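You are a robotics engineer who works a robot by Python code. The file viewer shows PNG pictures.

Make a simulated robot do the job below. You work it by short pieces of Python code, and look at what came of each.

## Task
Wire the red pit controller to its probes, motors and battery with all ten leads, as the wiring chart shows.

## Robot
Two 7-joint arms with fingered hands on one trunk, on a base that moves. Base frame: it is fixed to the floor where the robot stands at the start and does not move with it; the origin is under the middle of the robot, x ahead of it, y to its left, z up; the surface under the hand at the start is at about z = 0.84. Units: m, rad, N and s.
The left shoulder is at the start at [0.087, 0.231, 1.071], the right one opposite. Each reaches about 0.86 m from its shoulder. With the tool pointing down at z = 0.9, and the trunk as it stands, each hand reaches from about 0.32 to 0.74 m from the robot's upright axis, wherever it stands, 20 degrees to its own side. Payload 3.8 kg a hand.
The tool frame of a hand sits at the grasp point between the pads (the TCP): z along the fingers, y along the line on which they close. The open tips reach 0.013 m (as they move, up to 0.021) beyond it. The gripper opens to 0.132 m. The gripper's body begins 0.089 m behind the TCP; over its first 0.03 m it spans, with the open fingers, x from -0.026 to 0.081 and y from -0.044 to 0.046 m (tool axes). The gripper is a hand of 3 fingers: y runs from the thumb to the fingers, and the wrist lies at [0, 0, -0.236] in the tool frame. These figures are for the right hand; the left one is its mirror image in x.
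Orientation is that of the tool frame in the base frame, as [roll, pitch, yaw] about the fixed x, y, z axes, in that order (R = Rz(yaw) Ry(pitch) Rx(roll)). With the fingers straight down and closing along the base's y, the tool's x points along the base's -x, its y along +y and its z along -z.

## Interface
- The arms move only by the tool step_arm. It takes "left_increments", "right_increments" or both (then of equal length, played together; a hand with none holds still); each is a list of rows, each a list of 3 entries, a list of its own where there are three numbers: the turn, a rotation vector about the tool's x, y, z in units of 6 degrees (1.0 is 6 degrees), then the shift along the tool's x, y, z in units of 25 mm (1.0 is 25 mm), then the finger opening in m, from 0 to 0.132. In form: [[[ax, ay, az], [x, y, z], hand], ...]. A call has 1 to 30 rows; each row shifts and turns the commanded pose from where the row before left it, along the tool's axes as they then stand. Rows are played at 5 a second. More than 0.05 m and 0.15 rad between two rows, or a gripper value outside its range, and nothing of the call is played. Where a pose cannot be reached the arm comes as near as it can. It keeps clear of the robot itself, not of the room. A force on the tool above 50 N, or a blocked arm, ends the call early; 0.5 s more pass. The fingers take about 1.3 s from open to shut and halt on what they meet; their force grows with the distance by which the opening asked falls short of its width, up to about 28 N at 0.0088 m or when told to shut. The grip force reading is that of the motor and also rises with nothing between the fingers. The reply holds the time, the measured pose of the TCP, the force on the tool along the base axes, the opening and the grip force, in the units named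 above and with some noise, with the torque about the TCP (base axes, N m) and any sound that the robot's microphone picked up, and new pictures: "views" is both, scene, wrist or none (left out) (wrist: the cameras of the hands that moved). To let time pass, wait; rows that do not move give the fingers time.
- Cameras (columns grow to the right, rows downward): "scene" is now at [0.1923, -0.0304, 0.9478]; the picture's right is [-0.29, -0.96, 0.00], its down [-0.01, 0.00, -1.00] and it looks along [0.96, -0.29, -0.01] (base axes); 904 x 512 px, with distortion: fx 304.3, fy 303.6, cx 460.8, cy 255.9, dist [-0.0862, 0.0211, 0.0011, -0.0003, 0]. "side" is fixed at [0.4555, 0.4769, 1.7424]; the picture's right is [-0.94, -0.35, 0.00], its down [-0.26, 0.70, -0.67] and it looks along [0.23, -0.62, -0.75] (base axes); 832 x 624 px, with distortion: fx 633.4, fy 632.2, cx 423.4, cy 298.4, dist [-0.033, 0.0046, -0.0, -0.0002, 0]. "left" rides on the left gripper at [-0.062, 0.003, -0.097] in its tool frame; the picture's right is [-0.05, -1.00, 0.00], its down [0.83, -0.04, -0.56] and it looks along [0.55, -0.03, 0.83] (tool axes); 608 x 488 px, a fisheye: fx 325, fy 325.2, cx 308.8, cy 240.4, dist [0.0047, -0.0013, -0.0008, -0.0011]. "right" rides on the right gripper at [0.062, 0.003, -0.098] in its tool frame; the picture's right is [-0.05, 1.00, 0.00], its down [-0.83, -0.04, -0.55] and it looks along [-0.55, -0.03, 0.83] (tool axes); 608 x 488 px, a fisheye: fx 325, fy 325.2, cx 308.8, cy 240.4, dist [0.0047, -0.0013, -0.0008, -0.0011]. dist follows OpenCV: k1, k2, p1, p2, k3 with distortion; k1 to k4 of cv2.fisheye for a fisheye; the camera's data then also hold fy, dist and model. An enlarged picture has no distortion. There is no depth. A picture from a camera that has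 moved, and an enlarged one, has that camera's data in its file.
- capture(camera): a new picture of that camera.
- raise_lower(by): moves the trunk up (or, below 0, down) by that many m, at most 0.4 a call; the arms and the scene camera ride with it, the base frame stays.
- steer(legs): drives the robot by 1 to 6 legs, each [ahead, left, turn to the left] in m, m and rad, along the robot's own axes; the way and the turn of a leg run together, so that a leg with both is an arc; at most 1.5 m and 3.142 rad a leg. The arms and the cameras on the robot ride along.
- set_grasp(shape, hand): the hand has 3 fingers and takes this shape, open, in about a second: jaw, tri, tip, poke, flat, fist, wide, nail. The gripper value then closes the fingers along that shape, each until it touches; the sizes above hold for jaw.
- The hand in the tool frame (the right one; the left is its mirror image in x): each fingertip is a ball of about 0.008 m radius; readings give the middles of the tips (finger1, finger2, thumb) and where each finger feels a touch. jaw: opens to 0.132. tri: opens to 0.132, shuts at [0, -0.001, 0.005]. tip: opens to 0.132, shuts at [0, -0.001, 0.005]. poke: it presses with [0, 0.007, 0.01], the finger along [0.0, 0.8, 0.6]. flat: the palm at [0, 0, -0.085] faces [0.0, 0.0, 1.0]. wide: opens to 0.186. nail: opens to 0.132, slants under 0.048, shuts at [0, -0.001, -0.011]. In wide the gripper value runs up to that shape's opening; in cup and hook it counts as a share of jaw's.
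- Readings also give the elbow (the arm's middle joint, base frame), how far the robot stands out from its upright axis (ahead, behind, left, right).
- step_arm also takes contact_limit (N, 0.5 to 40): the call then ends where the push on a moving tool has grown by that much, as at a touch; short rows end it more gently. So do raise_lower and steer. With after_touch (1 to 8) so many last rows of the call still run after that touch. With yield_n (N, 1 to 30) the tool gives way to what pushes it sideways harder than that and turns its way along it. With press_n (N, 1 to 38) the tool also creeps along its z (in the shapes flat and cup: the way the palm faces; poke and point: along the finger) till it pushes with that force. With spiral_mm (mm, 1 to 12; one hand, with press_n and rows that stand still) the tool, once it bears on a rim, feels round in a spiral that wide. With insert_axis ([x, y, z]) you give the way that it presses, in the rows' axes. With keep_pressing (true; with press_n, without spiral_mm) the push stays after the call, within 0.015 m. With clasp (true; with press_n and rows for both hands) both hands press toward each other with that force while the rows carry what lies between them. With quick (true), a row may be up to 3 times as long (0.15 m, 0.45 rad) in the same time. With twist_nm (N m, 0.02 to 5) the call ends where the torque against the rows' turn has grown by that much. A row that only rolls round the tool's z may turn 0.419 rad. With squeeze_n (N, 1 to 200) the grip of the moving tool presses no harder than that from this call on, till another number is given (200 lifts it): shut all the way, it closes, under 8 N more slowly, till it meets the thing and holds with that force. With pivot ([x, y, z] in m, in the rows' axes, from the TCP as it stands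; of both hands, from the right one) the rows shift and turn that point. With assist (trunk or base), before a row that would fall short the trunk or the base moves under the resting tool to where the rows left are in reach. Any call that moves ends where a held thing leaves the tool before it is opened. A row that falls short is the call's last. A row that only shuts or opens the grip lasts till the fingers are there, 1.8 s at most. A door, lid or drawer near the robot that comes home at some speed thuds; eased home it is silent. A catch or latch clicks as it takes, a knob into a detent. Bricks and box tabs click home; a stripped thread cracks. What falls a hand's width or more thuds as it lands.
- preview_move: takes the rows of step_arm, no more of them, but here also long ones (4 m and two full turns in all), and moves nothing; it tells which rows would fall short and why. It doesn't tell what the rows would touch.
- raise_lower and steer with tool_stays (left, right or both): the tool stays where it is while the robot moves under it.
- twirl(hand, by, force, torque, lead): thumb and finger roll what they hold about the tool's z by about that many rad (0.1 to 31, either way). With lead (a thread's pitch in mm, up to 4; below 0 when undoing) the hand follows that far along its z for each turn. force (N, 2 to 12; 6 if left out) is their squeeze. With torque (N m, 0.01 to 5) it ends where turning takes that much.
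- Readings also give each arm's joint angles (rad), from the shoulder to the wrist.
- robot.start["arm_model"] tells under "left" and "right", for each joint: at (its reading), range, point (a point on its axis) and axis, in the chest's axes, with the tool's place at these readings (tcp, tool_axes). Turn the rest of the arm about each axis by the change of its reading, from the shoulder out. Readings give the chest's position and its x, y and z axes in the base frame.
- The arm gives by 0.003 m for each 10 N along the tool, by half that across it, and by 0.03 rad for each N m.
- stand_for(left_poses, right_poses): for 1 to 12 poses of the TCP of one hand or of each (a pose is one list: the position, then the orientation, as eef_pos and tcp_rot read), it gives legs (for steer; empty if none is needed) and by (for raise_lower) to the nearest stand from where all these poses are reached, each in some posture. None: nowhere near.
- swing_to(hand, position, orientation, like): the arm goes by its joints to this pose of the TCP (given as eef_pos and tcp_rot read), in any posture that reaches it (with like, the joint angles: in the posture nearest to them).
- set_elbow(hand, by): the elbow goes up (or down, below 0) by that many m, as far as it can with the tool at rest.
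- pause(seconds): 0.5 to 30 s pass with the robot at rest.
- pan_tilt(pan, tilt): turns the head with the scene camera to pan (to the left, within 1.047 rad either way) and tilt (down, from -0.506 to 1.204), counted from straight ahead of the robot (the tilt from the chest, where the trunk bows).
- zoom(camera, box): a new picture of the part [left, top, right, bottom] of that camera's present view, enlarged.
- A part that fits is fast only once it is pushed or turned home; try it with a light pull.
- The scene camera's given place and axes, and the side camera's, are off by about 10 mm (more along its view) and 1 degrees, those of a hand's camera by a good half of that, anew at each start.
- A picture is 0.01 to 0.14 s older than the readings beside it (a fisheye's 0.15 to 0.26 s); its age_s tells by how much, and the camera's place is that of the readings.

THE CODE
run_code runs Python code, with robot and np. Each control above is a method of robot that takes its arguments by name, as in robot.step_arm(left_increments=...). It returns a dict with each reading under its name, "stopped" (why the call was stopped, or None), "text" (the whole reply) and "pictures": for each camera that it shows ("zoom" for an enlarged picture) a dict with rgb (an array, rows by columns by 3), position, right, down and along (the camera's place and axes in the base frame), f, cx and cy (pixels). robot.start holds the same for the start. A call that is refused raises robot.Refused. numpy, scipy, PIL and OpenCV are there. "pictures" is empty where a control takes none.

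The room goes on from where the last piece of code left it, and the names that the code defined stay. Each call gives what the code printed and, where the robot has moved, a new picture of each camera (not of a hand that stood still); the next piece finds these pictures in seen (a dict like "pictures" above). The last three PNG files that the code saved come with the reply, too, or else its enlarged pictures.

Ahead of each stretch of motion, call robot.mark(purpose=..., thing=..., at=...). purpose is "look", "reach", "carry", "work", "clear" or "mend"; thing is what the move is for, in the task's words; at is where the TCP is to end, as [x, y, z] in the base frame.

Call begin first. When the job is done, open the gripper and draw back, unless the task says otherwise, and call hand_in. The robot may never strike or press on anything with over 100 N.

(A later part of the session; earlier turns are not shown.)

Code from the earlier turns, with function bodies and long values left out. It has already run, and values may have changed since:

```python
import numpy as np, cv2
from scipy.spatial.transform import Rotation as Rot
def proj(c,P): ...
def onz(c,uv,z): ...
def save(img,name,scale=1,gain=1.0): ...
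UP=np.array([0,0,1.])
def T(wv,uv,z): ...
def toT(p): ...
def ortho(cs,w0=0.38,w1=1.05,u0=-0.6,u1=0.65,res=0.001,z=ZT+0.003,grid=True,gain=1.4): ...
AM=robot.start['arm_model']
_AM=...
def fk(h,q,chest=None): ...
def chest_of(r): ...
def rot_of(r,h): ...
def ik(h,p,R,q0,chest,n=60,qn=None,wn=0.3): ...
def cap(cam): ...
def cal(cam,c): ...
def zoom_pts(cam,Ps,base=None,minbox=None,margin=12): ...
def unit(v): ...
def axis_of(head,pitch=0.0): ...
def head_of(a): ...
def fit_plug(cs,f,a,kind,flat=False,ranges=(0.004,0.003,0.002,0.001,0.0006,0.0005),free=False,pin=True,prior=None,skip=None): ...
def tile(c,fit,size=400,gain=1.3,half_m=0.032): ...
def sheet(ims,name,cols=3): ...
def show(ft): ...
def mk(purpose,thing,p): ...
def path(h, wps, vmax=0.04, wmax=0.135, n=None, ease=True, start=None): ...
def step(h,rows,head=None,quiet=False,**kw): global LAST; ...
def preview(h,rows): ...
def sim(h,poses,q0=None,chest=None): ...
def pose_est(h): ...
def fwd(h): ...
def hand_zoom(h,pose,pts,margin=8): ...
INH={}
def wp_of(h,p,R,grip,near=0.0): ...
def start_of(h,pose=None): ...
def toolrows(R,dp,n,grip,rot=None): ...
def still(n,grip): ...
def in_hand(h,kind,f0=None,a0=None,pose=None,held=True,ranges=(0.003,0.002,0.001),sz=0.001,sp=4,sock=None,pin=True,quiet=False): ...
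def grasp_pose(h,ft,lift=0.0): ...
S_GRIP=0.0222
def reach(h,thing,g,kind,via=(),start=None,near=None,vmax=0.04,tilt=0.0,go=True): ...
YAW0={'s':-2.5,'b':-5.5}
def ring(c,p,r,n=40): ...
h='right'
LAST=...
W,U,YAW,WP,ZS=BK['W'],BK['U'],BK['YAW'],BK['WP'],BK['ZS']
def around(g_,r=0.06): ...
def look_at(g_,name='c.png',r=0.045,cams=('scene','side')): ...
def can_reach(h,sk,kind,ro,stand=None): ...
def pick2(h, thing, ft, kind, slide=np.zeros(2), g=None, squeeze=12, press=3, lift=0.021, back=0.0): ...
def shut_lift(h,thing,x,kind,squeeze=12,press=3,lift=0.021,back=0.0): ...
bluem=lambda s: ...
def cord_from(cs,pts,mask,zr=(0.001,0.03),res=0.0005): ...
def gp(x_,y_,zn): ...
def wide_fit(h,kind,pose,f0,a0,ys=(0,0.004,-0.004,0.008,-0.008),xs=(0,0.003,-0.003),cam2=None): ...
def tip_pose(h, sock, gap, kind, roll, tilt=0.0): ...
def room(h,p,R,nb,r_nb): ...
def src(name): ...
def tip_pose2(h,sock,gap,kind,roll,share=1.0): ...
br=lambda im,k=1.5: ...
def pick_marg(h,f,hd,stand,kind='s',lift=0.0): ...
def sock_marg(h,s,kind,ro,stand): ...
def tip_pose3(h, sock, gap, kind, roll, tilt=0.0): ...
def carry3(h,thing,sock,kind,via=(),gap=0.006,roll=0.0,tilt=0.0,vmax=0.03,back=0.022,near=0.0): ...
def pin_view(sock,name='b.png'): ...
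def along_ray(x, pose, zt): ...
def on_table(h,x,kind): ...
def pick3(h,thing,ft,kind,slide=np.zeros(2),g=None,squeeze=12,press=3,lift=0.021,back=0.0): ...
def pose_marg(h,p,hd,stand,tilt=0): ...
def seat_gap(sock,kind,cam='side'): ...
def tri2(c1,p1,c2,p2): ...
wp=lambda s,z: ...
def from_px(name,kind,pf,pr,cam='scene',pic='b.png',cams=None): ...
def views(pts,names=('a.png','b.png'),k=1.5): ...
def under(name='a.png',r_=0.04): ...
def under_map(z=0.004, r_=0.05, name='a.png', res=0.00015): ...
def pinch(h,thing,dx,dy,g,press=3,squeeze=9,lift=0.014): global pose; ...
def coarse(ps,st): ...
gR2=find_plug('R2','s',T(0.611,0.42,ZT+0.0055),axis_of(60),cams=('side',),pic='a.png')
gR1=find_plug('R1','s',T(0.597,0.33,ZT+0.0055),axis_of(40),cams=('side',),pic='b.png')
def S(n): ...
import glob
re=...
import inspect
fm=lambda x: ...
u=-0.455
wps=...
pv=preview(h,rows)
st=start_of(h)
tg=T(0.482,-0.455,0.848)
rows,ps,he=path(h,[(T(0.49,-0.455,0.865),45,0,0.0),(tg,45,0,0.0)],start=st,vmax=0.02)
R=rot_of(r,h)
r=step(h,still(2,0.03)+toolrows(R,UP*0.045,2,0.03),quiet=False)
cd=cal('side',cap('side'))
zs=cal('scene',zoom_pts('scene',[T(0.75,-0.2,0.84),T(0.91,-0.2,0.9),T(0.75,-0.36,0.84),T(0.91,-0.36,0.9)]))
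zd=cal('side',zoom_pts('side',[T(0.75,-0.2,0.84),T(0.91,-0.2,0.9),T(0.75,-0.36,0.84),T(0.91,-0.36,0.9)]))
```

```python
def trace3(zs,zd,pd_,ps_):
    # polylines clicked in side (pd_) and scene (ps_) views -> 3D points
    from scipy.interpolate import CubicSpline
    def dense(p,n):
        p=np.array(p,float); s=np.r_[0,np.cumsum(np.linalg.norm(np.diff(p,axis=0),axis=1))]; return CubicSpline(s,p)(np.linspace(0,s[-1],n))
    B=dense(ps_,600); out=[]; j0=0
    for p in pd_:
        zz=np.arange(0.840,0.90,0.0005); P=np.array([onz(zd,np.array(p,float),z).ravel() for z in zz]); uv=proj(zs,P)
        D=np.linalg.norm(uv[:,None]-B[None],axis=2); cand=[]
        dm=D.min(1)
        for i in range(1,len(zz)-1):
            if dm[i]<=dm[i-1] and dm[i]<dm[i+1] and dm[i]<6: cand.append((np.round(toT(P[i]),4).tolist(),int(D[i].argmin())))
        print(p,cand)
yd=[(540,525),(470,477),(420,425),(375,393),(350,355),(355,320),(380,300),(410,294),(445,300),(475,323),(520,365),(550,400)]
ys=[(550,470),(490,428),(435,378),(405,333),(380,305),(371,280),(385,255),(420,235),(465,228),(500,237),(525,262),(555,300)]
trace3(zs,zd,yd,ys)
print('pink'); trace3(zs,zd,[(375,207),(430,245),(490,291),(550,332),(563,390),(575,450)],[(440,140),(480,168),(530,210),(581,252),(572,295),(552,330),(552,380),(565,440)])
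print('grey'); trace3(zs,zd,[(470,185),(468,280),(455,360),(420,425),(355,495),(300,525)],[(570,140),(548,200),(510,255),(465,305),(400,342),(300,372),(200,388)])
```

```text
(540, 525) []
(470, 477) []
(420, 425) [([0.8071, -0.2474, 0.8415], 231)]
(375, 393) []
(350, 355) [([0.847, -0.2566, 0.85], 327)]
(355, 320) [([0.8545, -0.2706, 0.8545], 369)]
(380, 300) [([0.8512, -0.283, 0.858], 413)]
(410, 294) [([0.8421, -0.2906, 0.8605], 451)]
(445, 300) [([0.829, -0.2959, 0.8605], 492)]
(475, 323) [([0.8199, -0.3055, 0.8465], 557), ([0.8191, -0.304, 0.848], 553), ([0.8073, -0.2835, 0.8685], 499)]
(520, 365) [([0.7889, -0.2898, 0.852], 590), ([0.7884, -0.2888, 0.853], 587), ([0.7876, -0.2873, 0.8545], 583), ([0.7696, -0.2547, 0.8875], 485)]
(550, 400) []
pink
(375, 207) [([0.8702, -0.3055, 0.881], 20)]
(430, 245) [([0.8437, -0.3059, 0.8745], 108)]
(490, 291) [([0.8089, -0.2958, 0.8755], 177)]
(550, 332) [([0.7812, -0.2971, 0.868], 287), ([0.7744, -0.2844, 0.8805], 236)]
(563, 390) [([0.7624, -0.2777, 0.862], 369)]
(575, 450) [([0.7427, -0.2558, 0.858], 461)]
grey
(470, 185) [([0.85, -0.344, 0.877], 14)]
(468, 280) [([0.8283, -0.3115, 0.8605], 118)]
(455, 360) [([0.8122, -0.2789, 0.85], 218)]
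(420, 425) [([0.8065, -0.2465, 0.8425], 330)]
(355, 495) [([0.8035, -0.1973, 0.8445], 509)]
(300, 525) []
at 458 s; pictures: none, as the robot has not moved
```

```python
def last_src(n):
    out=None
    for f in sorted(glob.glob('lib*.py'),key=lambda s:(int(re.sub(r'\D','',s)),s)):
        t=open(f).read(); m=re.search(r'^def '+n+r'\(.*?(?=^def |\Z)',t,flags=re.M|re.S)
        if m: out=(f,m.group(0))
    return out
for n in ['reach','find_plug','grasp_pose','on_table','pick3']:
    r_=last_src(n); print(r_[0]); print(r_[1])
```

```text
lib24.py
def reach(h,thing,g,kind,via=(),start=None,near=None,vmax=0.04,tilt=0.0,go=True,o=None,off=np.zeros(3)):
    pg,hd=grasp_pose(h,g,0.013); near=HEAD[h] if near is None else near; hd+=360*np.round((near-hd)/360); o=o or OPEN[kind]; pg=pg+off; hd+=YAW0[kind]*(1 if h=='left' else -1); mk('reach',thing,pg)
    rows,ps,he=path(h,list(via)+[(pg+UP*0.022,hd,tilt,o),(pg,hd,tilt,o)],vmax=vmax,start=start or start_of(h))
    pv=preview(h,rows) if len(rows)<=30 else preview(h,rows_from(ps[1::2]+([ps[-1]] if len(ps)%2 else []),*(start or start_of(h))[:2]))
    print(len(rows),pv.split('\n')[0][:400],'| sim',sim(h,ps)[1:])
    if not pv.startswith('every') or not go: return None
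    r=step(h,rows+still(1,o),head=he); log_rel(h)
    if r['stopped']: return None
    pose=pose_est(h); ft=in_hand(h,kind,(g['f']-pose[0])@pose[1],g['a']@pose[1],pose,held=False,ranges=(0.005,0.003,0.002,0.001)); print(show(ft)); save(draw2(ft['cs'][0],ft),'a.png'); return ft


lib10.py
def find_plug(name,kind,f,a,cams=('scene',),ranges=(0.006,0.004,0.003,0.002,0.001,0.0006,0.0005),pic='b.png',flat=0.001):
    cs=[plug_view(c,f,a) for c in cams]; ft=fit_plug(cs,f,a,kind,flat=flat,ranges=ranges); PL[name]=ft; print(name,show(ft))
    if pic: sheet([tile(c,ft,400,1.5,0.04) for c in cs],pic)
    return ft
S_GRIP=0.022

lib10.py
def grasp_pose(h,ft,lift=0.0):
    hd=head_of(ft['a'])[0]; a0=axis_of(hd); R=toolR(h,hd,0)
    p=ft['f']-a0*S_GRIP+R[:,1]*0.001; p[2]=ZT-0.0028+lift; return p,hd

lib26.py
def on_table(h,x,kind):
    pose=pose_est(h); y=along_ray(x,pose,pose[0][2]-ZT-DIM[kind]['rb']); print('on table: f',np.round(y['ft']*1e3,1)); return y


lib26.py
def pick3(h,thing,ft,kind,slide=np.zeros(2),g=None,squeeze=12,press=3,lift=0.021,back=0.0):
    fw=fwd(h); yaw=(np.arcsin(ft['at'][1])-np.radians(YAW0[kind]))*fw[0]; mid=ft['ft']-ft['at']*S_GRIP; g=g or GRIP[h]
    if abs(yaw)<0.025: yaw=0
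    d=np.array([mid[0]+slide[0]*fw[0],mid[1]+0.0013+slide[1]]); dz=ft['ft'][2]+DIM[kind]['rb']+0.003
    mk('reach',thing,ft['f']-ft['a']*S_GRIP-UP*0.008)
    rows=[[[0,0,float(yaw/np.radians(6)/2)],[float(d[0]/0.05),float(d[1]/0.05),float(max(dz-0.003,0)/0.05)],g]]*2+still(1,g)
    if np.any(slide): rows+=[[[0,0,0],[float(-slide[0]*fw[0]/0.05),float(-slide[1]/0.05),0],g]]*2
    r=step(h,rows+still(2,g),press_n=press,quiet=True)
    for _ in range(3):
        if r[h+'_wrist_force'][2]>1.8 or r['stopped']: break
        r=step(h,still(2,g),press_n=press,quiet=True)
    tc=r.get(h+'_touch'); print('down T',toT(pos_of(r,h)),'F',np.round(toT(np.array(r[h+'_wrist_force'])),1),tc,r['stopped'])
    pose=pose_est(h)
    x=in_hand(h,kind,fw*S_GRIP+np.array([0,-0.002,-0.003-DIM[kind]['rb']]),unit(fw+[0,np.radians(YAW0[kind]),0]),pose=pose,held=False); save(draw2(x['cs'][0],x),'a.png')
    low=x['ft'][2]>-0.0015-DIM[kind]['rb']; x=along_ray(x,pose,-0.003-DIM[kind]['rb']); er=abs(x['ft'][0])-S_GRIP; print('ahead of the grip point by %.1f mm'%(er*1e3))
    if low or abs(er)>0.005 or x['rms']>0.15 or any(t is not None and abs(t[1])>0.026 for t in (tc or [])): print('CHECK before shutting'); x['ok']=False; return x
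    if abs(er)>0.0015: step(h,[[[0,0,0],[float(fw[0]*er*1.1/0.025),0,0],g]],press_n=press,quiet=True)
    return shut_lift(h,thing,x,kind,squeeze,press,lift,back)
at 458 s; pictures: none, as the robot has not moved
```

```python
hL='left'; poseL=pose_est(hL); print(toT(poseL[0]),LAST['left_joint angles'])
def hand_plug(hh,g,kind,name,pic='a.png',ranges=(0.005,0.003,0.002,0.001)):
    ps_=pose_est(hh); c=hand_zoom(hh,ps_,[g['f']+g['a']*0.02,g['f']-g['a']*0.045],margin=4)
    ft=fit_plug([c],g['f'],g['a'],kind,flat=0.0005,ranges=ranges); print(name,show(ft)); sheet([tile(c,ft,400,1.3,0.04)],pic); return ft
for nm,g_,pic in (('R2',gR2,'a.png'),('R1',gR1,'b.png')):
    print(show(g_)); x=hand_plug(hL,g_,'s',nm,pic); globals()['h'+nm]=x
    hd=head_of(x['a'])[0]; print(' margin left',pick_marg('left',x['f'],hd,(0.289,0.017,0),'s'))
sv=dict(INH); INH['left']=(np.array([0.0222,-0.003,-0.0075]),unit(np.array([1,-0.044,0]))); INH['right']=(np.array([-0.0222,-0.003,-0.0075]),unit(np.array([-1,-0.044,0])))
for s,nb in (('2','3'),('1','2'),('RIBS','PORK'),('PIT','RIBS')):
    print(s,[(rl,fm(1e3*np.min(room('left',*tip_pose3('left',s,-0.0139,'s',rl),nb,0.0055))),fm(1e3*np.min(room('right',*tip_pose3('right',s,-0.0139,'s',rl),nb,0.0055)))) for rl in (-16,-14,-12.5,-10,0,12)])
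```

```text
[0.6314 0.3468 0.998 ] [1.447, 1.772, -1.026, 2.264, -1.297, 1.506, 1.874]
f(T)=[0.6111 0.4207 0.8454] head 57.4 pitch -0.0 n=58 rms=0.05
R2 f(T)=[0.6124 0.4219 0.8454] head 57.7 pitch -0.0 n=63 rms=0.11
 margin left None
f(T)=[0.5954 0.3314 0.8454] head 40.7 pitch -0.0 n=61 rms=0.03
R1 f(T)=[0.5967 0.3331 0.8454] head 40.3 pitch 0.0 n=65 rms=0.13
 margin left None
2 [(-16, 6900.0, 5300.0), (-14, 5900.0, 4100.0), (-12.5, 5200.0, 3200.0), (-10, 3900.0, 1700.0), (0, -2500.0, -4300.0), (12, -10200.0, -11100.0)]
1 [(-16, 6900.0, 5300.0), (-14, 5900.0, 4100.0), (-12.5, 5200.0, 3200.0), (-10, 3900.0, 1700.0), (0, -2500.0, -4300.0), (12, -10200.0, -11100.0)]
RIBS [(-16, 9000.0, 7200.0), (-14, 7700.0, 6000.0), (-12.5, 6700.0, 5100.0), (-10, 5000.0, 3600.0), (0, -1600.0, -2300.0), (12, -9300.0, -7700.0)]
PIT [(-16, 9000.0, 7200.0), (-14, 7700.0, 6000.0), (-12.5, 6700.0, 5100.0), (-10, 5000.0, 3600.0), (0, -1600.0, -2300.0), (12, -9300.0, -7700.0)]
at 458 s; pictures: a.png, b.png
```

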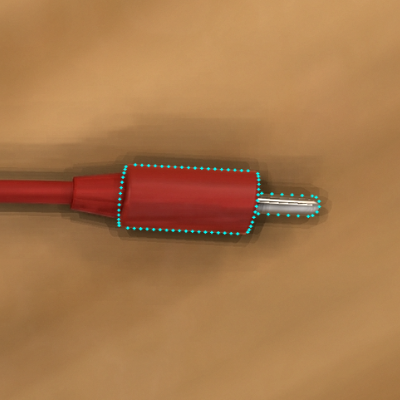

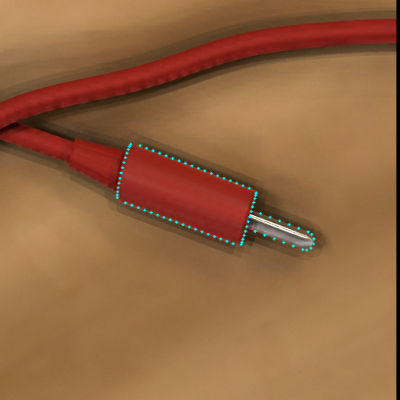

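```python
stL=start_of('left')
print(AM['left'].keys() if isinstance(AM['left'],dict) else type(AM['left']))
print([j['range'] for j in robot.start['arm_model']['left']['joints']] if 'joints' in robot.start['arm_model']['left'] else robot.start['arm_model']['left'])
for nm,g_ in (('R2',hR2),('R1',hR1)):
    pg,hd=grasp_pose('left',g_,0.0)
    for dh in (-2.5,-10,-18):
        rows,ps,he=path('left',[(pg+UP*0.035,hd+dh,0,0.022),(pg,hd+dh,0,0.022)],start=stL)
        q,e,m=sim('left',ps); print(nm,dh,np.round(q,2),e,m,preview('left',rows).split('\n')[0][:330])
```

```text
dict_keys(['at', 'range', 'point', 'axis', 'slides', 'tcp', 'tool_axes'])
{'at': [2.92674, 0.78592, -1.21911, 1.42908, -0.69115, 2.00992, 0.00942], 'range': [[-1.15192, 2.96706], [-0.40143, 2.56563], [-2.56563, 2.56563], [0.03491, 2.51327], [-2.86234, 2.86234], [-2.00713, 2.00713], [-3.00197, 3.00197]], 'point': [[0.02, 0.1739, 0.0], [0.0243, 0.231, 0.0385], [0.0426, 0.2494, 0.1317], [0.0779, 0.2647, 0.356], [0.0641, 0.188, 0.4183], [0.0208, 0.0049, 0.4927], [0.0475, 0.0048, 0.4446]], 'axis': [[0.0, -0.9553, -0.2955], [-0.977, -0.063, 0.2036], [-0.1885, -0.1908, -0.9634], [0.9515, -0.2783, -0.131], [0.214, 0.905, -0.3677], [0.874, -0.0093, 0.4859], [-0.4859, 0.0002, 0.874]], 'slides': [False, False, False, False, False, False, False], 'tcp': [0.1356, 0.0048, 0.2861], 'tool_axes': [[-0.874, -0.0002, -0.4859], [0.0, 1.0, -0.0003], [0.4859, -0.0002, -0.874]]}
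R2 -2.5 [ 1.01  1.8  -1.18  2.27 -1.68  1.07  2.98] 0.1034 0.02 left hand would fall short: row 14 (row 14: joint 2, 7 at its end (1 is at the shoulder); short by 0.01 m and 0.017 rad; another posture of the arm reaches the last pose; with assist the robot looks for a place from which the rows are in reach)
R2 -10 [ 1.04  1.8  -1.22  2.27 -1.68  1.07  2.98] 0.0645 0.02 every row is in reach
R2 -18 [ 1.07  1.8  -1.25  2.27 -1.68  1.06  2.98] 0.0229 0.02 every row is in reach
R1 -2.5 [ 0.76  1.55 -0.8   2.43 -1.82  1.35  2.98] 0.1157 0.02 left hand would fall short: row 9, 10, 11, 12 (row 9: joint 7 at its end (1 is at the shoulder); short by 0.024 m and 0.14 rad; another posture of the arm reaches the last pose; with assist the robot looks for a place from which the rows are in reach)
R1 -10 [ 0.89  1.59 -0.95  2.44 -1.82  1.3   2.98] 0.0774 0.02 left hand would fall short: row 8, 9, 10, 11 (row 8: joint 4, 7 at its end (1 is at the shoulder); short by 0.006 m and 0.035 rad; another posture of the arm reaches the last pose; with assist the robot looks for a place from which the rows are in reach)
R1 -18 [ 1.01  1.61 -1.1   2.44 -1.82  1.25  2.98] 0.038 0.02 every row is in reach
at 458 s; pictures: scene, side
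```

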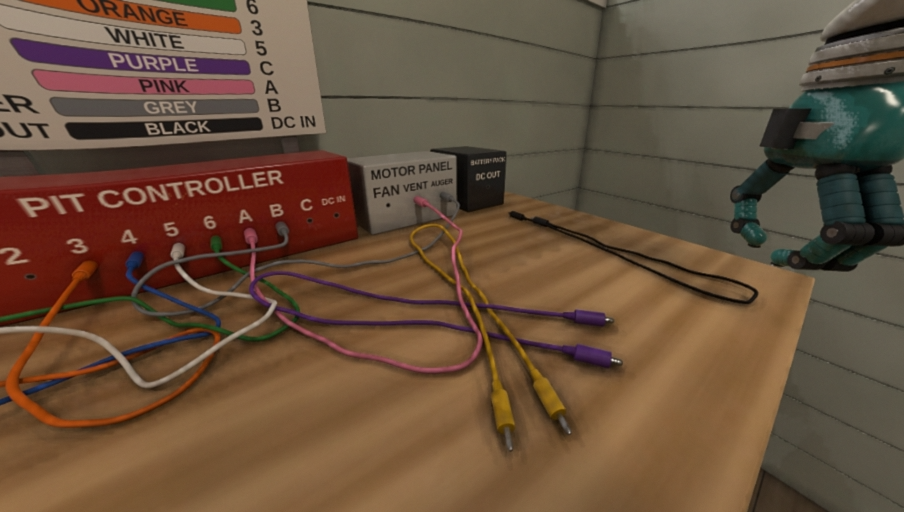

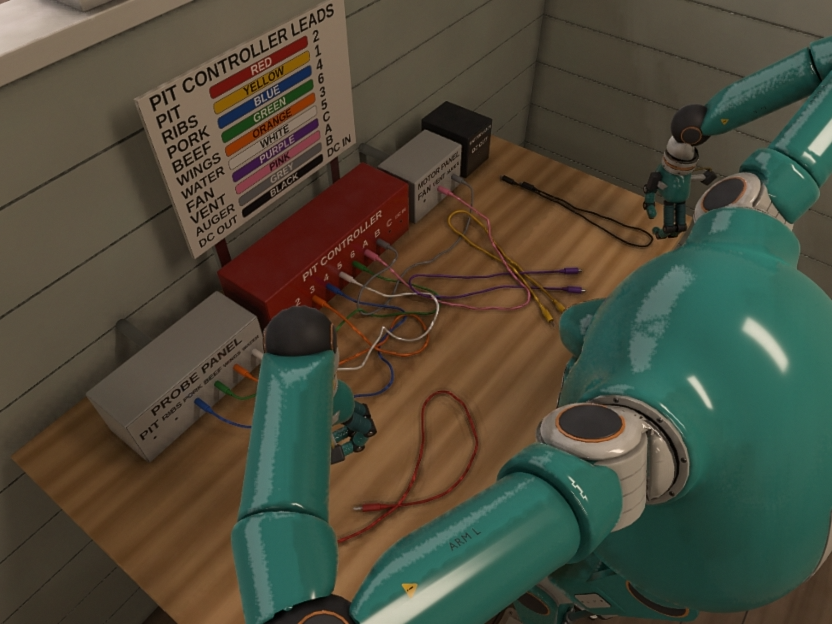

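```python
h='left'; th='red lead'; kind='s'
def turned(g_,dh):
    hd=head_of(g_['a'])[0]; a2=axis_of(hd+dh); mid=g_['f']-g_['a']*S_GRIP; return dict(f=mid+a2*S_GRIP,a=a2)
ft=reach(h,th,turned(hR2,-7),kind,near=40)
if ft is not None:
    ft=on_table(h,ft,kind); print(np.degrees(np.arcsin(ft['at'][1])))
```

```text
13 every row is in reach | sim (np.float64(0.0632), np.float64(0.02))
t=463.7 left T=[0.6019 0.4036 0.8505] head 47.9 tilt 0.1 roll [ 0.1 -0.   0. ] F(w,u,z)=[ 0.  -0.4  0.4] width 0.0211 gf 0.1 q=[-0.44  2.51 -0.01  2.2  -1.18  0.45  3.  ] stop=None
   > left joints allow a turn about the tool's z of: [6.109, 0.0]
   > stops so far: 1
in hand f [20.4 -6.1  5.4] yaw -9.6 pitch -1.1 tip [34.1 -8.4  5.6] n 61 rms 0.03 sleeve 10 rims [(26.05, -0.509), (36.15, -0.047)]
f(T)=[0.6112 0.4223 0.8445] head 57.5 pitch -1.0 n=61 rms=0.03
on table: f [19.9 -6.   4.7]
-9.551577117952366
at 464 s; pictures: scene, left, side, a.png
```

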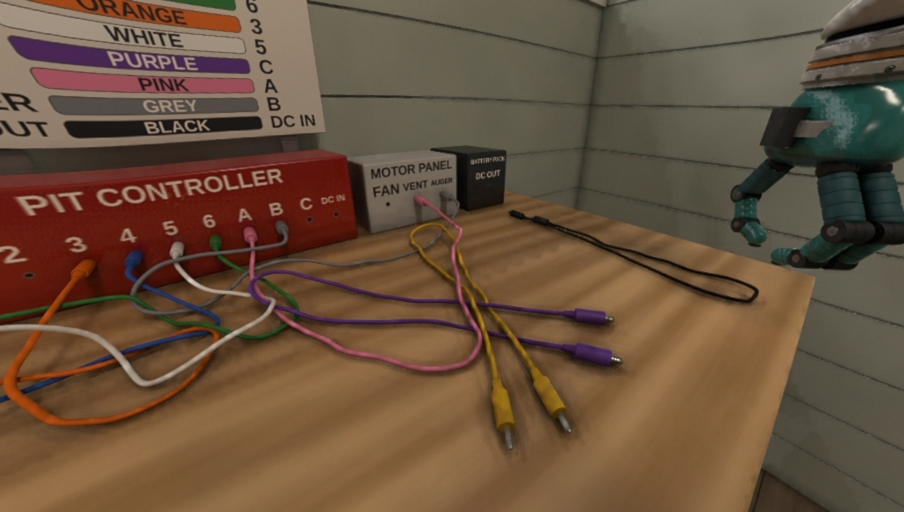

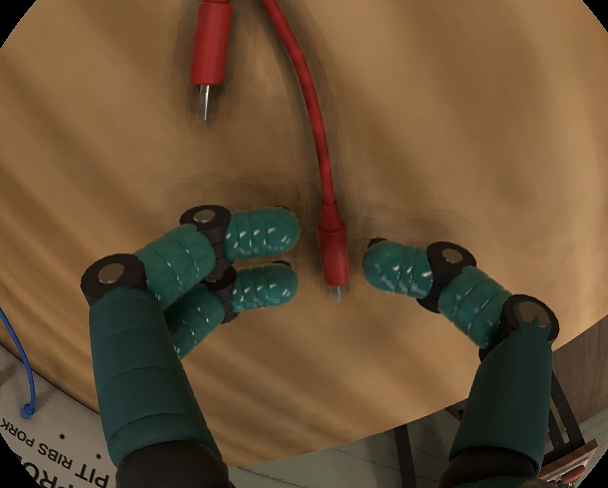

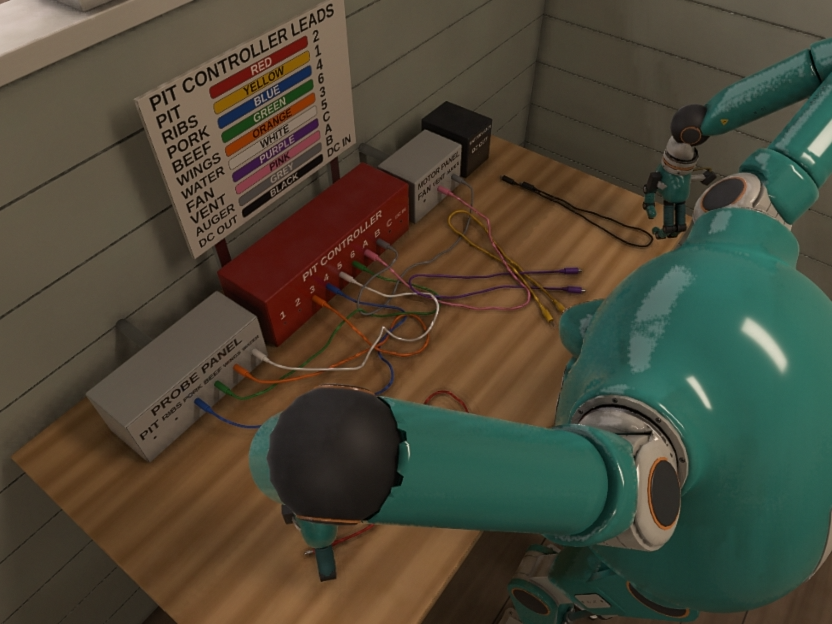

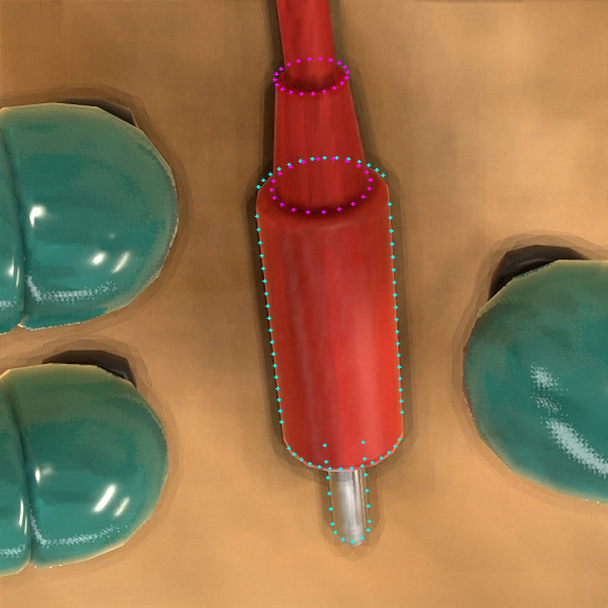

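```python
def straight(h,ft,kind):
    y=dict(ft); mid=ft['ft']-ft['at']*S_GRIP; a=unit(fwd(h)+[0,np.radians(YAW0[kind]),0]); y['at']=a; y['ft']=mid+a*S_GRIP; return y
f2=straight(h,ft,kind); mid=f2['ft']-f2['at']*S_GRIP; print(mid)
pv=preview(h,[[[0,0,0],[mid[0]/0.05,(mid[1]+0.0013)/0.05,0.0065/0.025],0.022]]*2); print(pv.split('\n')[0][:300])
if pv.startswith('every'):
    x=pick3(h,th,f2,kind); print(x['ok'],show(x))
```

```text
[-0.0019 -0.0023  0.0043]
every row is in reach
down T [0.5993 0.4029 0.8373] F [0.2 0.7 2.4] [[-0.0126, 0.0173, -0.0031], [0.0111, 0.0181, -0.0027], [0.0008, -0.0201, -0.0028]] None
in hand f [21.8 -5.3 -7.7] yaw -9.5 pitch -0.6 tip [35.5 -7.6 -7.6] n 58 rms 0.03 sleeve 10 rims [(26.05, -0.589), (36.2, -0.043)]
ahead of the grip point by -0.9 mm
shut: width 0.0053 gf 11.9 [[-0.0108, 0.0042, -0.0094], [0.0113, 0.0043, -0.0084], [0.001, -0.0067, -0.0109]]
lifted: width 0.005 gf 12.1 F [ 0.5 -0.4  0.2]
in hand f [23.3 -4.7 -7.1] yaw -6.0 pitch 0.4 n 29 rms 0.03
True f(T)=[0.6109 0.4226 0.8631] head 53.9 pitch 0.4 n=29 rms=0.03
at 467 s; pictures: scene, left, side, a.png
```

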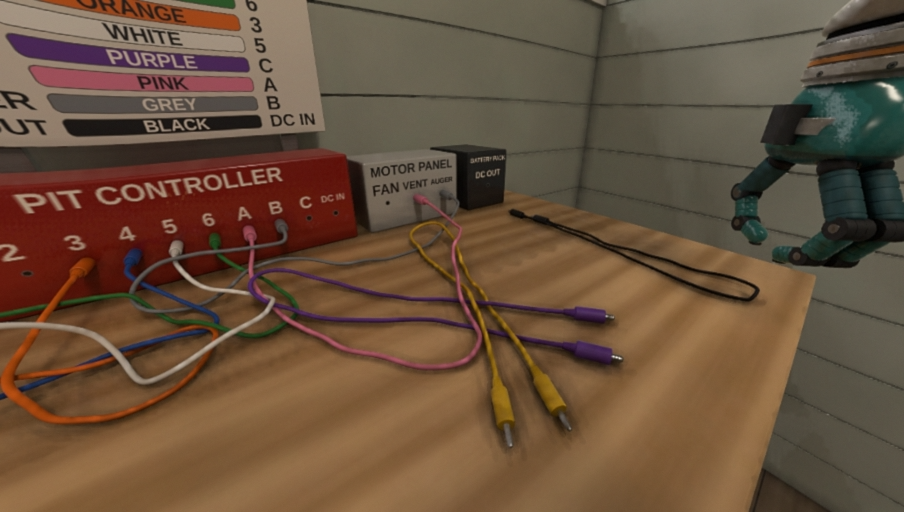

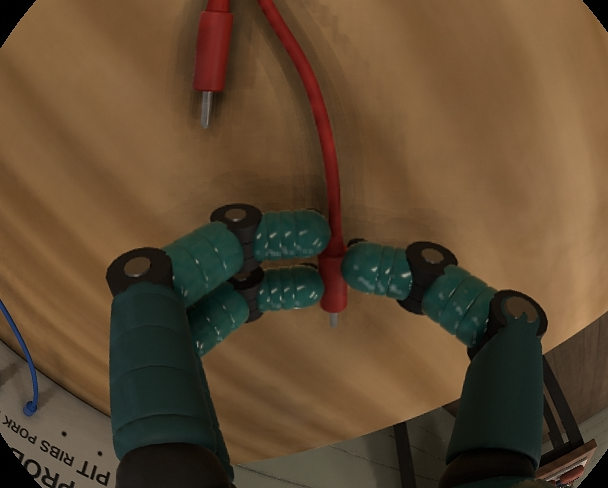

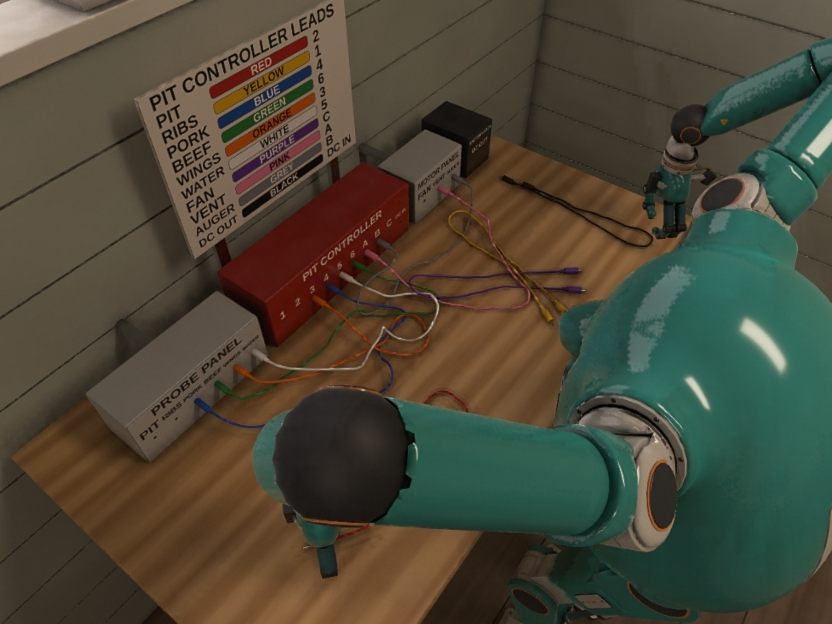

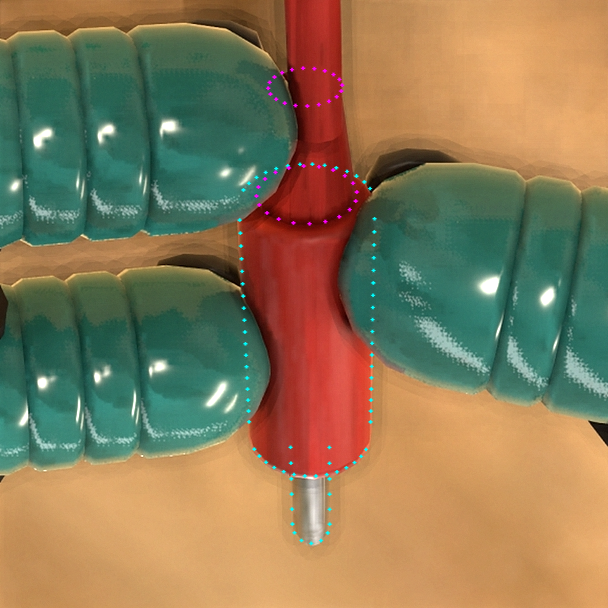

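```python
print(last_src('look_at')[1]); print([ (k,LAST[k]) for k in LAST if 'head' in k or 'pan' in k])
x2=in_hand(h,kind,x['ft'],x['at'],ranges=(0.0008,0.0006)); print(show(x2))
sock='2'; roll=-12.5
p_,R_=tip_pose3(h,sock,0.006,kind,roll,0.0); e_=wp_of(h,p_,R_,0.0); print(toT(p_),e_[1:],room(h,*tip_pose3(h,sock,-0.0139,kind,roll),'3',0.0055))
via=[(T(0.62,0.38,0.92),35,0,0.0),(T(0.70,0.27,0.99),10,0,0.0,e_[4]*0.3),(T(0.80,0.15,0.96),e_[1],0,0.0,e_[4]*0.8)]
st=start_of(h); rows,ps,he=path(h,via+[(p_-W*0.022+UP*0.003,)+e_[1:],e_],vmax=0.03,start=st); print(len(rows),preview(h,rows).split('\n')[0][:300],sim(h,ps))
```

```text
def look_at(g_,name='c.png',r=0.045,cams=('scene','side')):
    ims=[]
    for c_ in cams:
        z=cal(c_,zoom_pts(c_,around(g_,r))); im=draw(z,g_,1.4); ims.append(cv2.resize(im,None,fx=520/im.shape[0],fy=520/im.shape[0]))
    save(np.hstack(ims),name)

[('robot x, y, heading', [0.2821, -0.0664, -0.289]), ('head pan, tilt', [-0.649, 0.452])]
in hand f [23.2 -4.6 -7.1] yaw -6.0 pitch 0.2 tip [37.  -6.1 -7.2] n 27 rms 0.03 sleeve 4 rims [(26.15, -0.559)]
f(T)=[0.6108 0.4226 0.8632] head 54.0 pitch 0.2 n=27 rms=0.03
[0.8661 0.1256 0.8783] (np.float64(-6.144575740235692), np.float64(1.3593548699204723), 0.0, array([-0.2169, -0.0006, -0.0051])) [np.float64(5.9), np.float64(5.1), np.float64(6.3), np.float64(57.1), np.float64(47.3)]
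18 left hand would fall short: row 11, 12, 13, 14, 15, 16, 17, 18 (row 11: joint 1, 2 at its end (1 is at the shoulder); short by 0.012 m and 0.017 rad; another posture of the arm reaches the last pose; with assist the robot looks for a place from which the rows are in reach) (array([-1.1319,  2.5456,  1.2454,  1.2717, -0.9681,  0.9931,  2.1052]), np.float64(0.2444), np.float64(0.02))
at 467 s; pictures: scene, side, 3610_zoom.png
```

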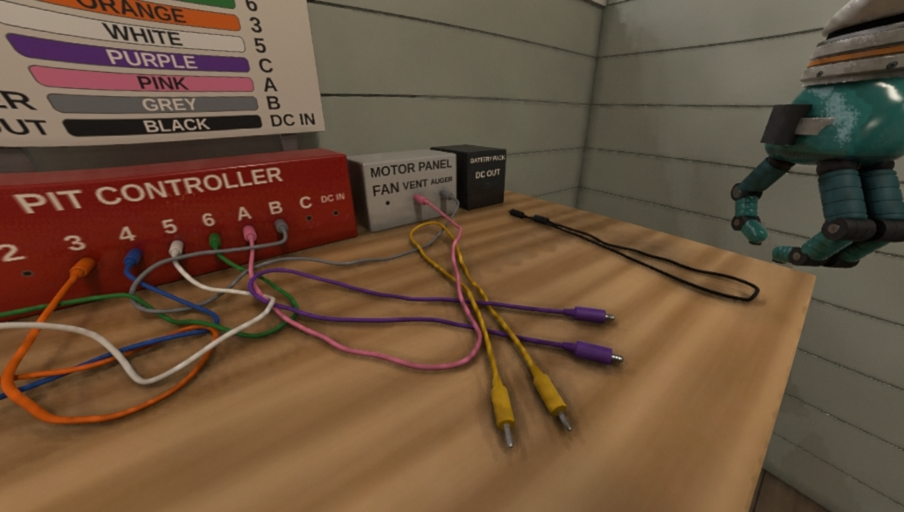

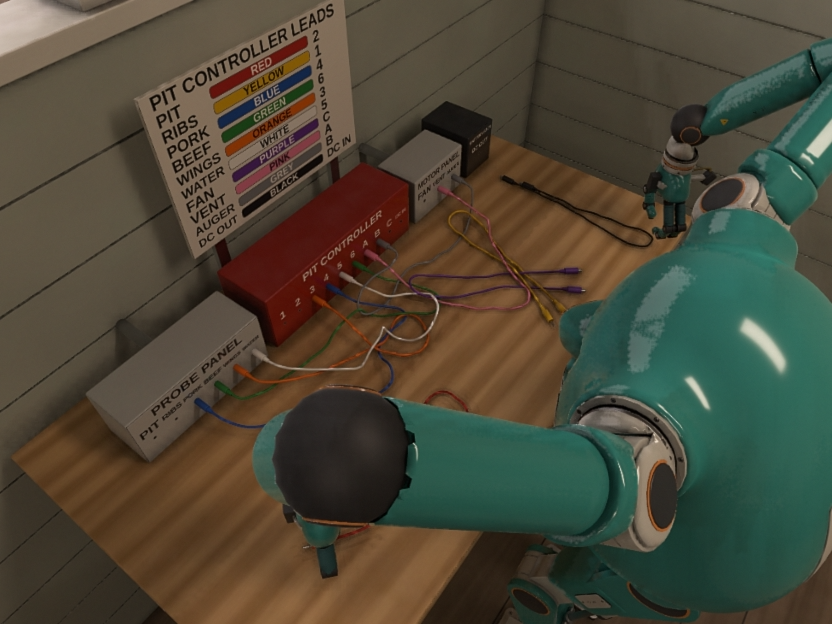

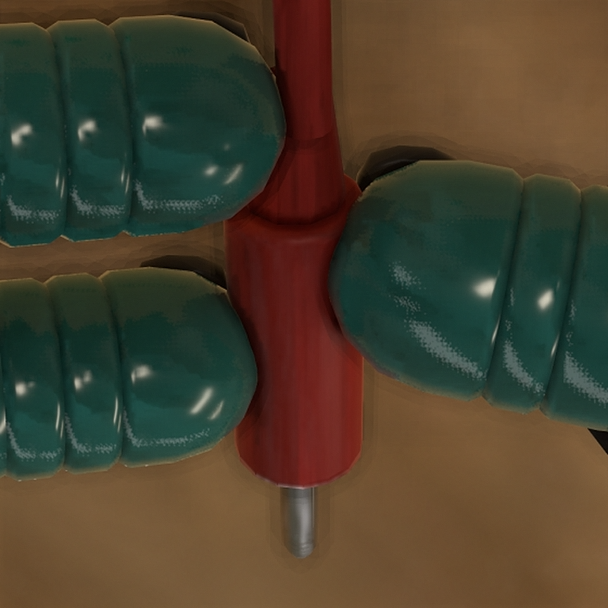

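```python
print(toT(np.array(LAST['left_elbow'])),LAST['left_joint angles'])
ch=chest_of(LAST); print(toT(np.array(LAST['chest position'])) if 'chest position' in LAST else list(LAST.keys()))
for nm,via in dict(
 a=[(T(0.62,0.41,0.92),10,0,0.0),(T(0.68,0.33,0.98),-25,0,0.0,e_[4]*0.3),(T(0.79,0.16,0.96),-15,0,0.0,e_[4]*0.8)],
 b=[(T(0.66,0.42,0.92),20,0,0.0),(T(0.75,0.36,0.98),-5,0,0.0,e_[4]*0.5),(T(0.80,0.17,0.96),e_[1],0,0.0,e_[4])],
 c=[(T(0.62,0.41,0.93),20,0,0.0,e_[4]*0.7),(T(0.70,0.30,0.98),-10,0,0.0,e_[4]*1.3),(T(0.80,0.16,0.96),e_[1],0,0.0,e_[4])],
 d=[(T(0.62,0.41,0.93),20,10,0.0),(T(0.70,0.30,0.98),-10,20,0.0,e_[4]),(T(0.80,0.16,0.96),e_[1],10,0.0,e_[4])],
 e=[(T(0.63,0.39,0.90),25,0,0.0),(T(0.70,0.28,0.93),-10,0,0.0,e_[4]*0.5),(T(0.80,0.15,0.93),e_[1],0,0.0,e_[4])]).items():
    rows,ps,he=path(h,via+[(p_-W*0.022+UP*0.003,)+e_[1:],e_],vmax=0.03,start=st); print(nm,len(rows),preview(h,rows).split('\n')[0][:200],np.round(sim(h,ps)[0],2))
```

```text
[0.4624 0.4596 1.3523] [-0.375, 2.506, -0.049, 2.22, -1.169, 0.466, 2.997]
[0.2945 0.0166 1.1535]
a 23 left hand would fall short: row 16, 17, 18, 19, 20, 21, 22, 23 (row 16: joint 1, 2 at its end (1 is at the shoulder); short by 0.016 m and 0.017 rad; another posture of the arm reaches the last pose;  [-1.13  2.55  1.25  1.27 -0.97  0.99  2.11]
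b 20 left hand would fall short: row 13, 14, 15, 16, 17, 18, 19, 20 (row 13: joint 1, 2 at its end (1 is at the shoulder); short by 0.011 m and 0.0 rad; another posture of the arm reaches the last pose; wi [-1.13  2.55  1.25  1.27 -0.97  0.99  2.11]
c 20 left hand would fall short: row 14, 15, 16, 17, 18, 19, 20 (row 14: joint 1, 2 at its end (1 is at the shoulder); short by 0.023 m and 0.017 rad; another posture of the arm reaches the last pose; with [-1.13  2.55  1.25  1.27 -0.97  0.99  2.11]
d 21 left hand would fall short: row 16, 17, 18, 19, 20, 21 (row 16: joint 1, 2 at its end (1 is at the shoulder); short by 0.02 m and 0.035 rad; another posture of the arm reaches the last pose; with assi [-1.13  2.55  1.25  1.27 -0.97  0.99  2.11]
e 18 left hand would fall short: row 12, 13, 14, 15, 16, 17, 18 (row 12: joint 1, 2 at its end (1 is at the shoulder); short by 0.02 m and 0.017 rad; another posture of the arm reaches the last pose; with  [-1.13  2.55  1.25  1.27 -0.97  0.99  2.11]
at 467 s; pictures: scene, side
```

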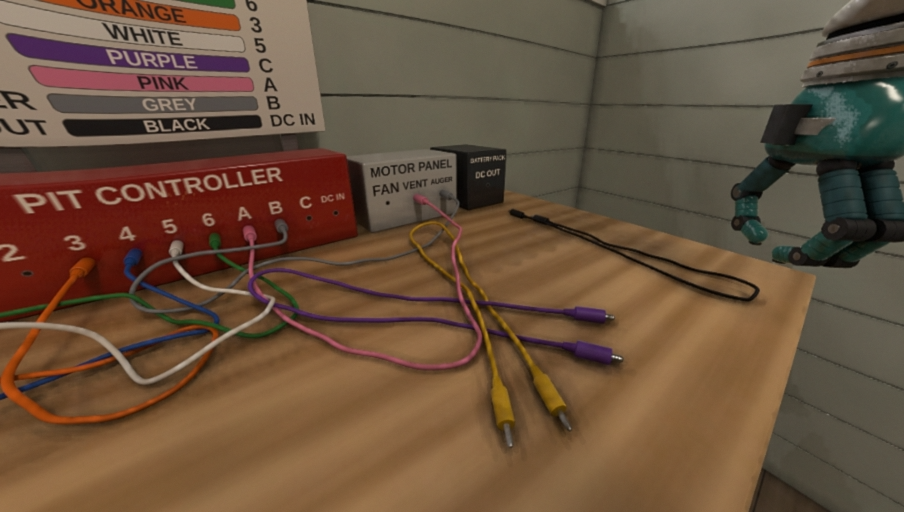

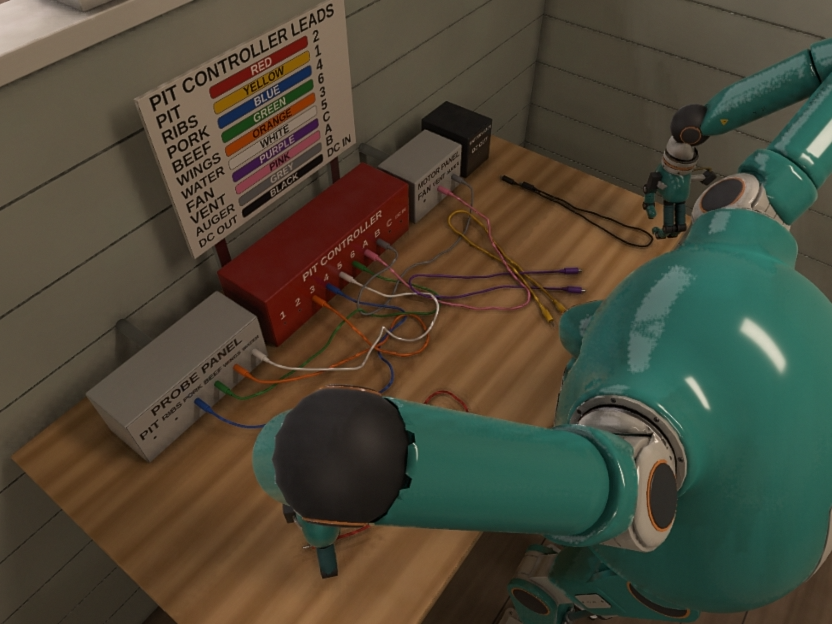

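```python
def selfmotion(h,p,R,q0,ch,n=60,ds=0.1,sign=1):
    m=_AM[h]; q,e,mg,el=ik(h,p,R,q0,ch,n=30,wn=0.0); out=[]; prev=None
    for i in range(n):
        pp,RR,pts,axs=fk(h,q,ch); J=np.vstack([np.cross(axs,pp-pts).T,0.3*axs.T]); v=np.linalg.svd(J)[2][-1]
        if prev is None: v=v*np.sign(v[0])*sign
        elif v@prev<0: v=-v
        prev=v; out.append((q.copy(),toT(pts[3]),np.minimum(q-m['rg'][:,0],m['rg'][:,1]-q).min()))
        q=q+v*ds
        for _ in range(4):
            pp,RR,pts,axs=fk(h,q,ch); e=np.concatenate([p-pp,0.3*Rot.from_matrix(R@RR.T).as_rotvec()]); J=np.vstack([np.cross(axs,pp-pts).T,0.3*axs.T]); q=q+np.linalg.pinv(J)@e
    return out
ch=chest_of(LAST)
for P1,hd in [(T(0.62,0.39,0.92),20),(T(0.68,0.33,0.96),5)]:
    rows,ps,he=path(h,[(P1,hd,0,0.0)],start=st); q,e,m=sim(h,ps); print('start',np.round(q,2),e,m)
    for sg in (1,-1):
        for q_,el,mg in selfmotion(h,ps[-1][0],ps[-1][1],q,ch,n=33 if sg>0 else 13,sign=sg)[::4]: print(sg,np.round(q_,2),np.round(el,3),round(mg,2))
```

```text
start [-0.13  2.32  0.03  2.2  -1.15  0.85  2.51] 0.0 0.08
1 [-0.13  2.32  0.03  2.2  -1.15  0.85  2.51] [0.413 0.497 1.344] 0.25
1 [-0.14  2.52 -0.08  2.2  -0.94  0.66  2.35] [0.432 0.451 1.381] 0.05
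1 [-0.17  2.68 -0.15  2.19 -0.68  0.53  2.14] [0.449 0.409 1.401] -0.12
1 [-0.2   2.81 -0.21  2.19 -0.41  0.46  1.9 ] [0.463 0.374 1.411] -0.24
1 [-0.23  2.91 -0.25  2.19 -0.13  0.43  1.64] [0.476 0.345 1.414] -0.35
1 [-0.26  3.01 -0.3   2.19  0.15  0.43  1.38] [0.487 0.316 1.414] -0.44
1 [-0.3   3.11 -0.35  2.19  0.44  0.47  1.13] [0.5   0.286 1.41 ] -0.55
1 [-0.36  3.23 -0.41  2.18  0.71  0.54  0.89] [0.515 0.251 1.399] -0.67
1 [-0.43  3.38 -0.5   2.18  0.96  0.68  0.68] [0.532 0.209 1.378] -0.81
-1 [-0.13  2.32  0.03  2.2  -1.15  0.85  2.51] [0.413 0.497 1.344] 0.25
-1 [-0.22  2.13  0.24  2.19 -1.29  1.04  2.6 ] [0.399 0.532 1.299] 0.32
-1 [-0.45  2.04  0.52  2.18 -1.35  1.14  2.63] [0.393 0.546 1.275] 0.34
-1 [-0.72  2.01  0.81  2.16 -1.39  1.18  2.63] [0.391 0.55  1.264] 0.35
start [-0.41  2.43  0.5   2.01 -1.01  0.99  2.31] 0.0 0.07
1 [-0.41  2.43  0.5   2.01 -1.01  0.99  2.31] [0.46  0.467 1.347] 0.14
1 [-0.29  2.58  0.29  2.02 -0.83  0.85  2.18] [0.464 0.428 1.379] -0.02
1 [-0.24  2.75  0.13  2.02 -0.59  0.73  1.99] [0.47  0.384 1.402] -0.18
1 [-0.23  2.9   0.02  2.02 -0.33  0.66  1.76] [0.476 0.341 1.415] -0.33
1 [-0.23  3.03 -0.08  2.02 -0.06  0.63  1.52] [0.483 0.301 1.42 ] -0.47
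1 [-0.25  3.16 -0.17  2.02  0.22  0.64  1.28] [0.491 0.262 1.418] -0.6
1 [-0.28  3.3  -0.26  2.02  0.48  0.69  1.05] [0.5   0.221 1.409] -0.74
1 [-0.34  3.46 -0.37  2.01  0.74  0.79  0.84] [0.51  0.177 1.389] -0.89
1 [-0.42  3.63 -0.51  2.01  0.97  0.94  0.66] [0.523 0.133 1.357] -1.06
-1 [-0.41  2.43  0.5   2.01 -1.01  0.99  2.31] [0.46  0.467 1.347] 0.14
-1 [-0.61  2.32  0.77  2.   -1.14  1.12  2.39] [0.459 0.493 1.315] 0.25
-1 [-0.84  2.26  1.05  1.99 -1.24  1.22  2.43] [0.458 0.508 1.289] 0.31
-1 [-1.09  2.23  1.34  1.98 -1.31  1.31  2.46] [0.458 0.518 1.267] 0.06
at 467 s; pictures: none, as the robot has not moved
```

```python
p0=toT(st[0]); print(p0)
for P1,hd in [(T(p0[0],p0[1],p0[2]),30),(T(p0[0],p0[1],0.88),20),(T(0.60,0.42,0.90),20),(T(0.58,0.42,0.90),20)]:
    rows,ps,he=path(h,[(P1,hd,0,0.0)],start=st); q=np.array(LAST['left_joint angles'])
    for p,R,_ in ps: q,e,m,el=ik(h,p,R,q,ch,n=14,wn=0.0)
    print('start',toT(P1),np.round(q,2),round(e,4))
    for sg in (1,-1):
        for q_,el,mg in selfmotion(h,ps[-1][0],ps[-1][1],q,ch,n=26,sign=sg)[5::5]: print(sg,np.round(q_,2),np.round(el,3),round(mg,2))
```

```text
[0.5988 0.4022 0.856 ]
start [0.5988 0.4022 0.856 ] [-0.37  2.44 -0.01  2.22 -1.24  0.53  2.73] 0.0
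1 [-0.44  2.19  0.2   2.21 -1.44  0.8   2.83] [0.419 0.526 1.297] 0.17
1 [-0.71  2.05  0.54  2.19 -1.52  0.95  2.85] [0.401 0.547 1.264] 0.16
1 [-1.05  2.01  0.9   2.18 -1.56  1.01  2.85] [0.395 0.553 1.251] 0.1
1 [-1.4   2.    1.26  2.17 -1.59  1.04  2.85] [0.391 0.556 1.243] -0.25
1 [-1.75  2.    1.61  2.16 -1.63  1.07  2.84] [0.388 0.558 1.237] -0.6
-1 [-0.4   2.64 -0.11  2.21 -0.92  0.34  2.48] [0.483 0.424 1.367] -0.08
-1 [-0.42  2.76 -0.17  2.21 -0.57  0.25  2.17] [0.499 0.394 1.374] -0.19
-1 [-0.44  2.84 -0.2   2.21 -0.21  0.22  1.84] [0.51  0.372 1.376] -0.27
-1 [-0.46  2.9  -0.23  2.21  0.15  0.22  1.5 ] [0.519 0.354 1.377] -0.34
-1 [-0.48  2.98 -0.26  2.21  0.51  0.25  1.16] [0.529 0.333 1.375] -0.41
start [0.5988 0.4022 0.88  ] [-0.22  2.38 -0.06  2.24 -1.22  0.65  2.53] 0.0
1 [-0.25  2.11  0.12  2.24 -1.41  0.93  2.63] [0.397 0.538 1.29 ] 0.28
1 [-0.53  1.99  0.47  2.22 -1.48  1.05  2.65] [0.385 0.553 1.261] 0.29
1 [-0.88  1.97  0.82  2.2  -1.5   1.09  2.65] [0.382 0.556 1.253] 0.27
1 [-1.23  1.96  1.17  2.19 -1.53  1.11  2.65] [0.38  0.558 1.249] -0.08
1 [-1.59  1.96  1.52  2.18 -1.56  1.12  2.65] [0.379 0.558 1.246] -0.44
-1 [-0.27  2.61 -0.15  2.24 -0.92  0.43  2.3 ] [0.459 0.433 1.379] -0.04
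-1 [-0.31  2.75 -0.21  2.23 -0.57  0.33  1.99] [0.478 0.395 1.39 ] -0.18
-1 [-0.34  2.84 -0.25  2.23 -0.22  0.29  1.67] [0.492 0.368 1.394] -0.28
-1 [-0.37  2.93 -0.28  2.23  0.14  0.28  1.33] [0.504 0.344 1.394] -0.36
-1 [-0.4   3.02 -0.32  2.23  0.5   0.32  1.  ] [0.516 0.318 1.391] -0.45
start [0.6  0.42 0.9 ] [-0.05  2.34 -0.19  2.22 -1.16  0.73  2.42] 0.0
1 [ 0.16  2.08 -0.23  2.23 -1.36  1.    2.54] [0.376 0.544 1.291] 0.28
1 [ 0.51  1.99 -0.53  2.26 -1.42  1.1   2.56] [0.368 0.557 1.266] 0.26
1 [ 0.87  1.97 -0.88  2.27 -1.45  1.13  2.57] [0.366 0.56  1.259] 0.24
1 [ 1.22  1.96 -1.23  2.29 -1.47  1.15  2.57] [0.365 0.562 1.256] 0.23
1 [ 1.57  1.96 -1.59  2.29 -1.5   1.16  2.57] [0.365 0.563 1.253] 0.22
-1 [-0.15  2.56 -0.24  2.21 -0.87  0.52  2.2 ] [0.435 0.443 1.385] 0.0
-1 [-0.21  2.72 -0.29  2.21 -0.53  0.41  1.9 ] [0.459 0.402 1.399] -0.16
-1 [-0.26  2.84 -0.33  2.21 -0.17  0.36  1.58] [0.476 0.37  1.404] -0.27
-1 [-0.31  2.94 -0.37  2.2   0.18  0.36  1.25] [0.492 0.341 1.404] -0.37
-1 [-0.36  3.05 -0.41  2.2   0.54  0.41  0.93] [0.51  0.309 1.399] -0.48
start [0.58 0.42 0.9 ] [ 0.05  2.37 -0.31  2.29 -1.18  0.69  2.42] 0.0
1 [ 0.32  2.15 -0.45  2.31 -1.35  0.92  2.53] [0.366 0.535 1.311] 0.21
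1 [ 0.68  2.06 -0.75  2.33 -1.42  1.04  2.56] [0.355 0.551 1.284] 0.19
1 [ 1.04  2.03 -1.09  2.34 -1.46  1.09  2.57] [0.351 0.558 1.271] 0.17
1 [ 1.39  2.02 -1.44  2.35 -1.5   1.13  2.58] [0.348 0.561 1.261] 0.16
1 [ 1.75  2.02 -1.79  2.35 -1.54  1.17  2.58] [0.345 0.564 1.253] 0.16
-1 [-0.09  2.58 -0.32  2.28 -0.89  0.48  2.2 ] [0.426 0.44  1.392] -0.02
-1 [-0.17  2.73 -0.35  2.28 -0.55  0.37  1.89] [0.45  0.401 1.405] -0.16
-1 [-0.22  2.83 -0.38  2.27 -0.19  0.32  1.56] [0.467 0.372 1.409] -0.27
-1 [-0.27  2.92 -0.41  2.27  0.16  0.32  1.23] [0.482 0.346 1.409] -0.36
-1 [-0.32  3.02 -0.44  2.27  0.52  0.36  0.9 ] [0.499 0.317 1.405] -0.46
at 467 s; pictures: none, as the robot has not moved
```

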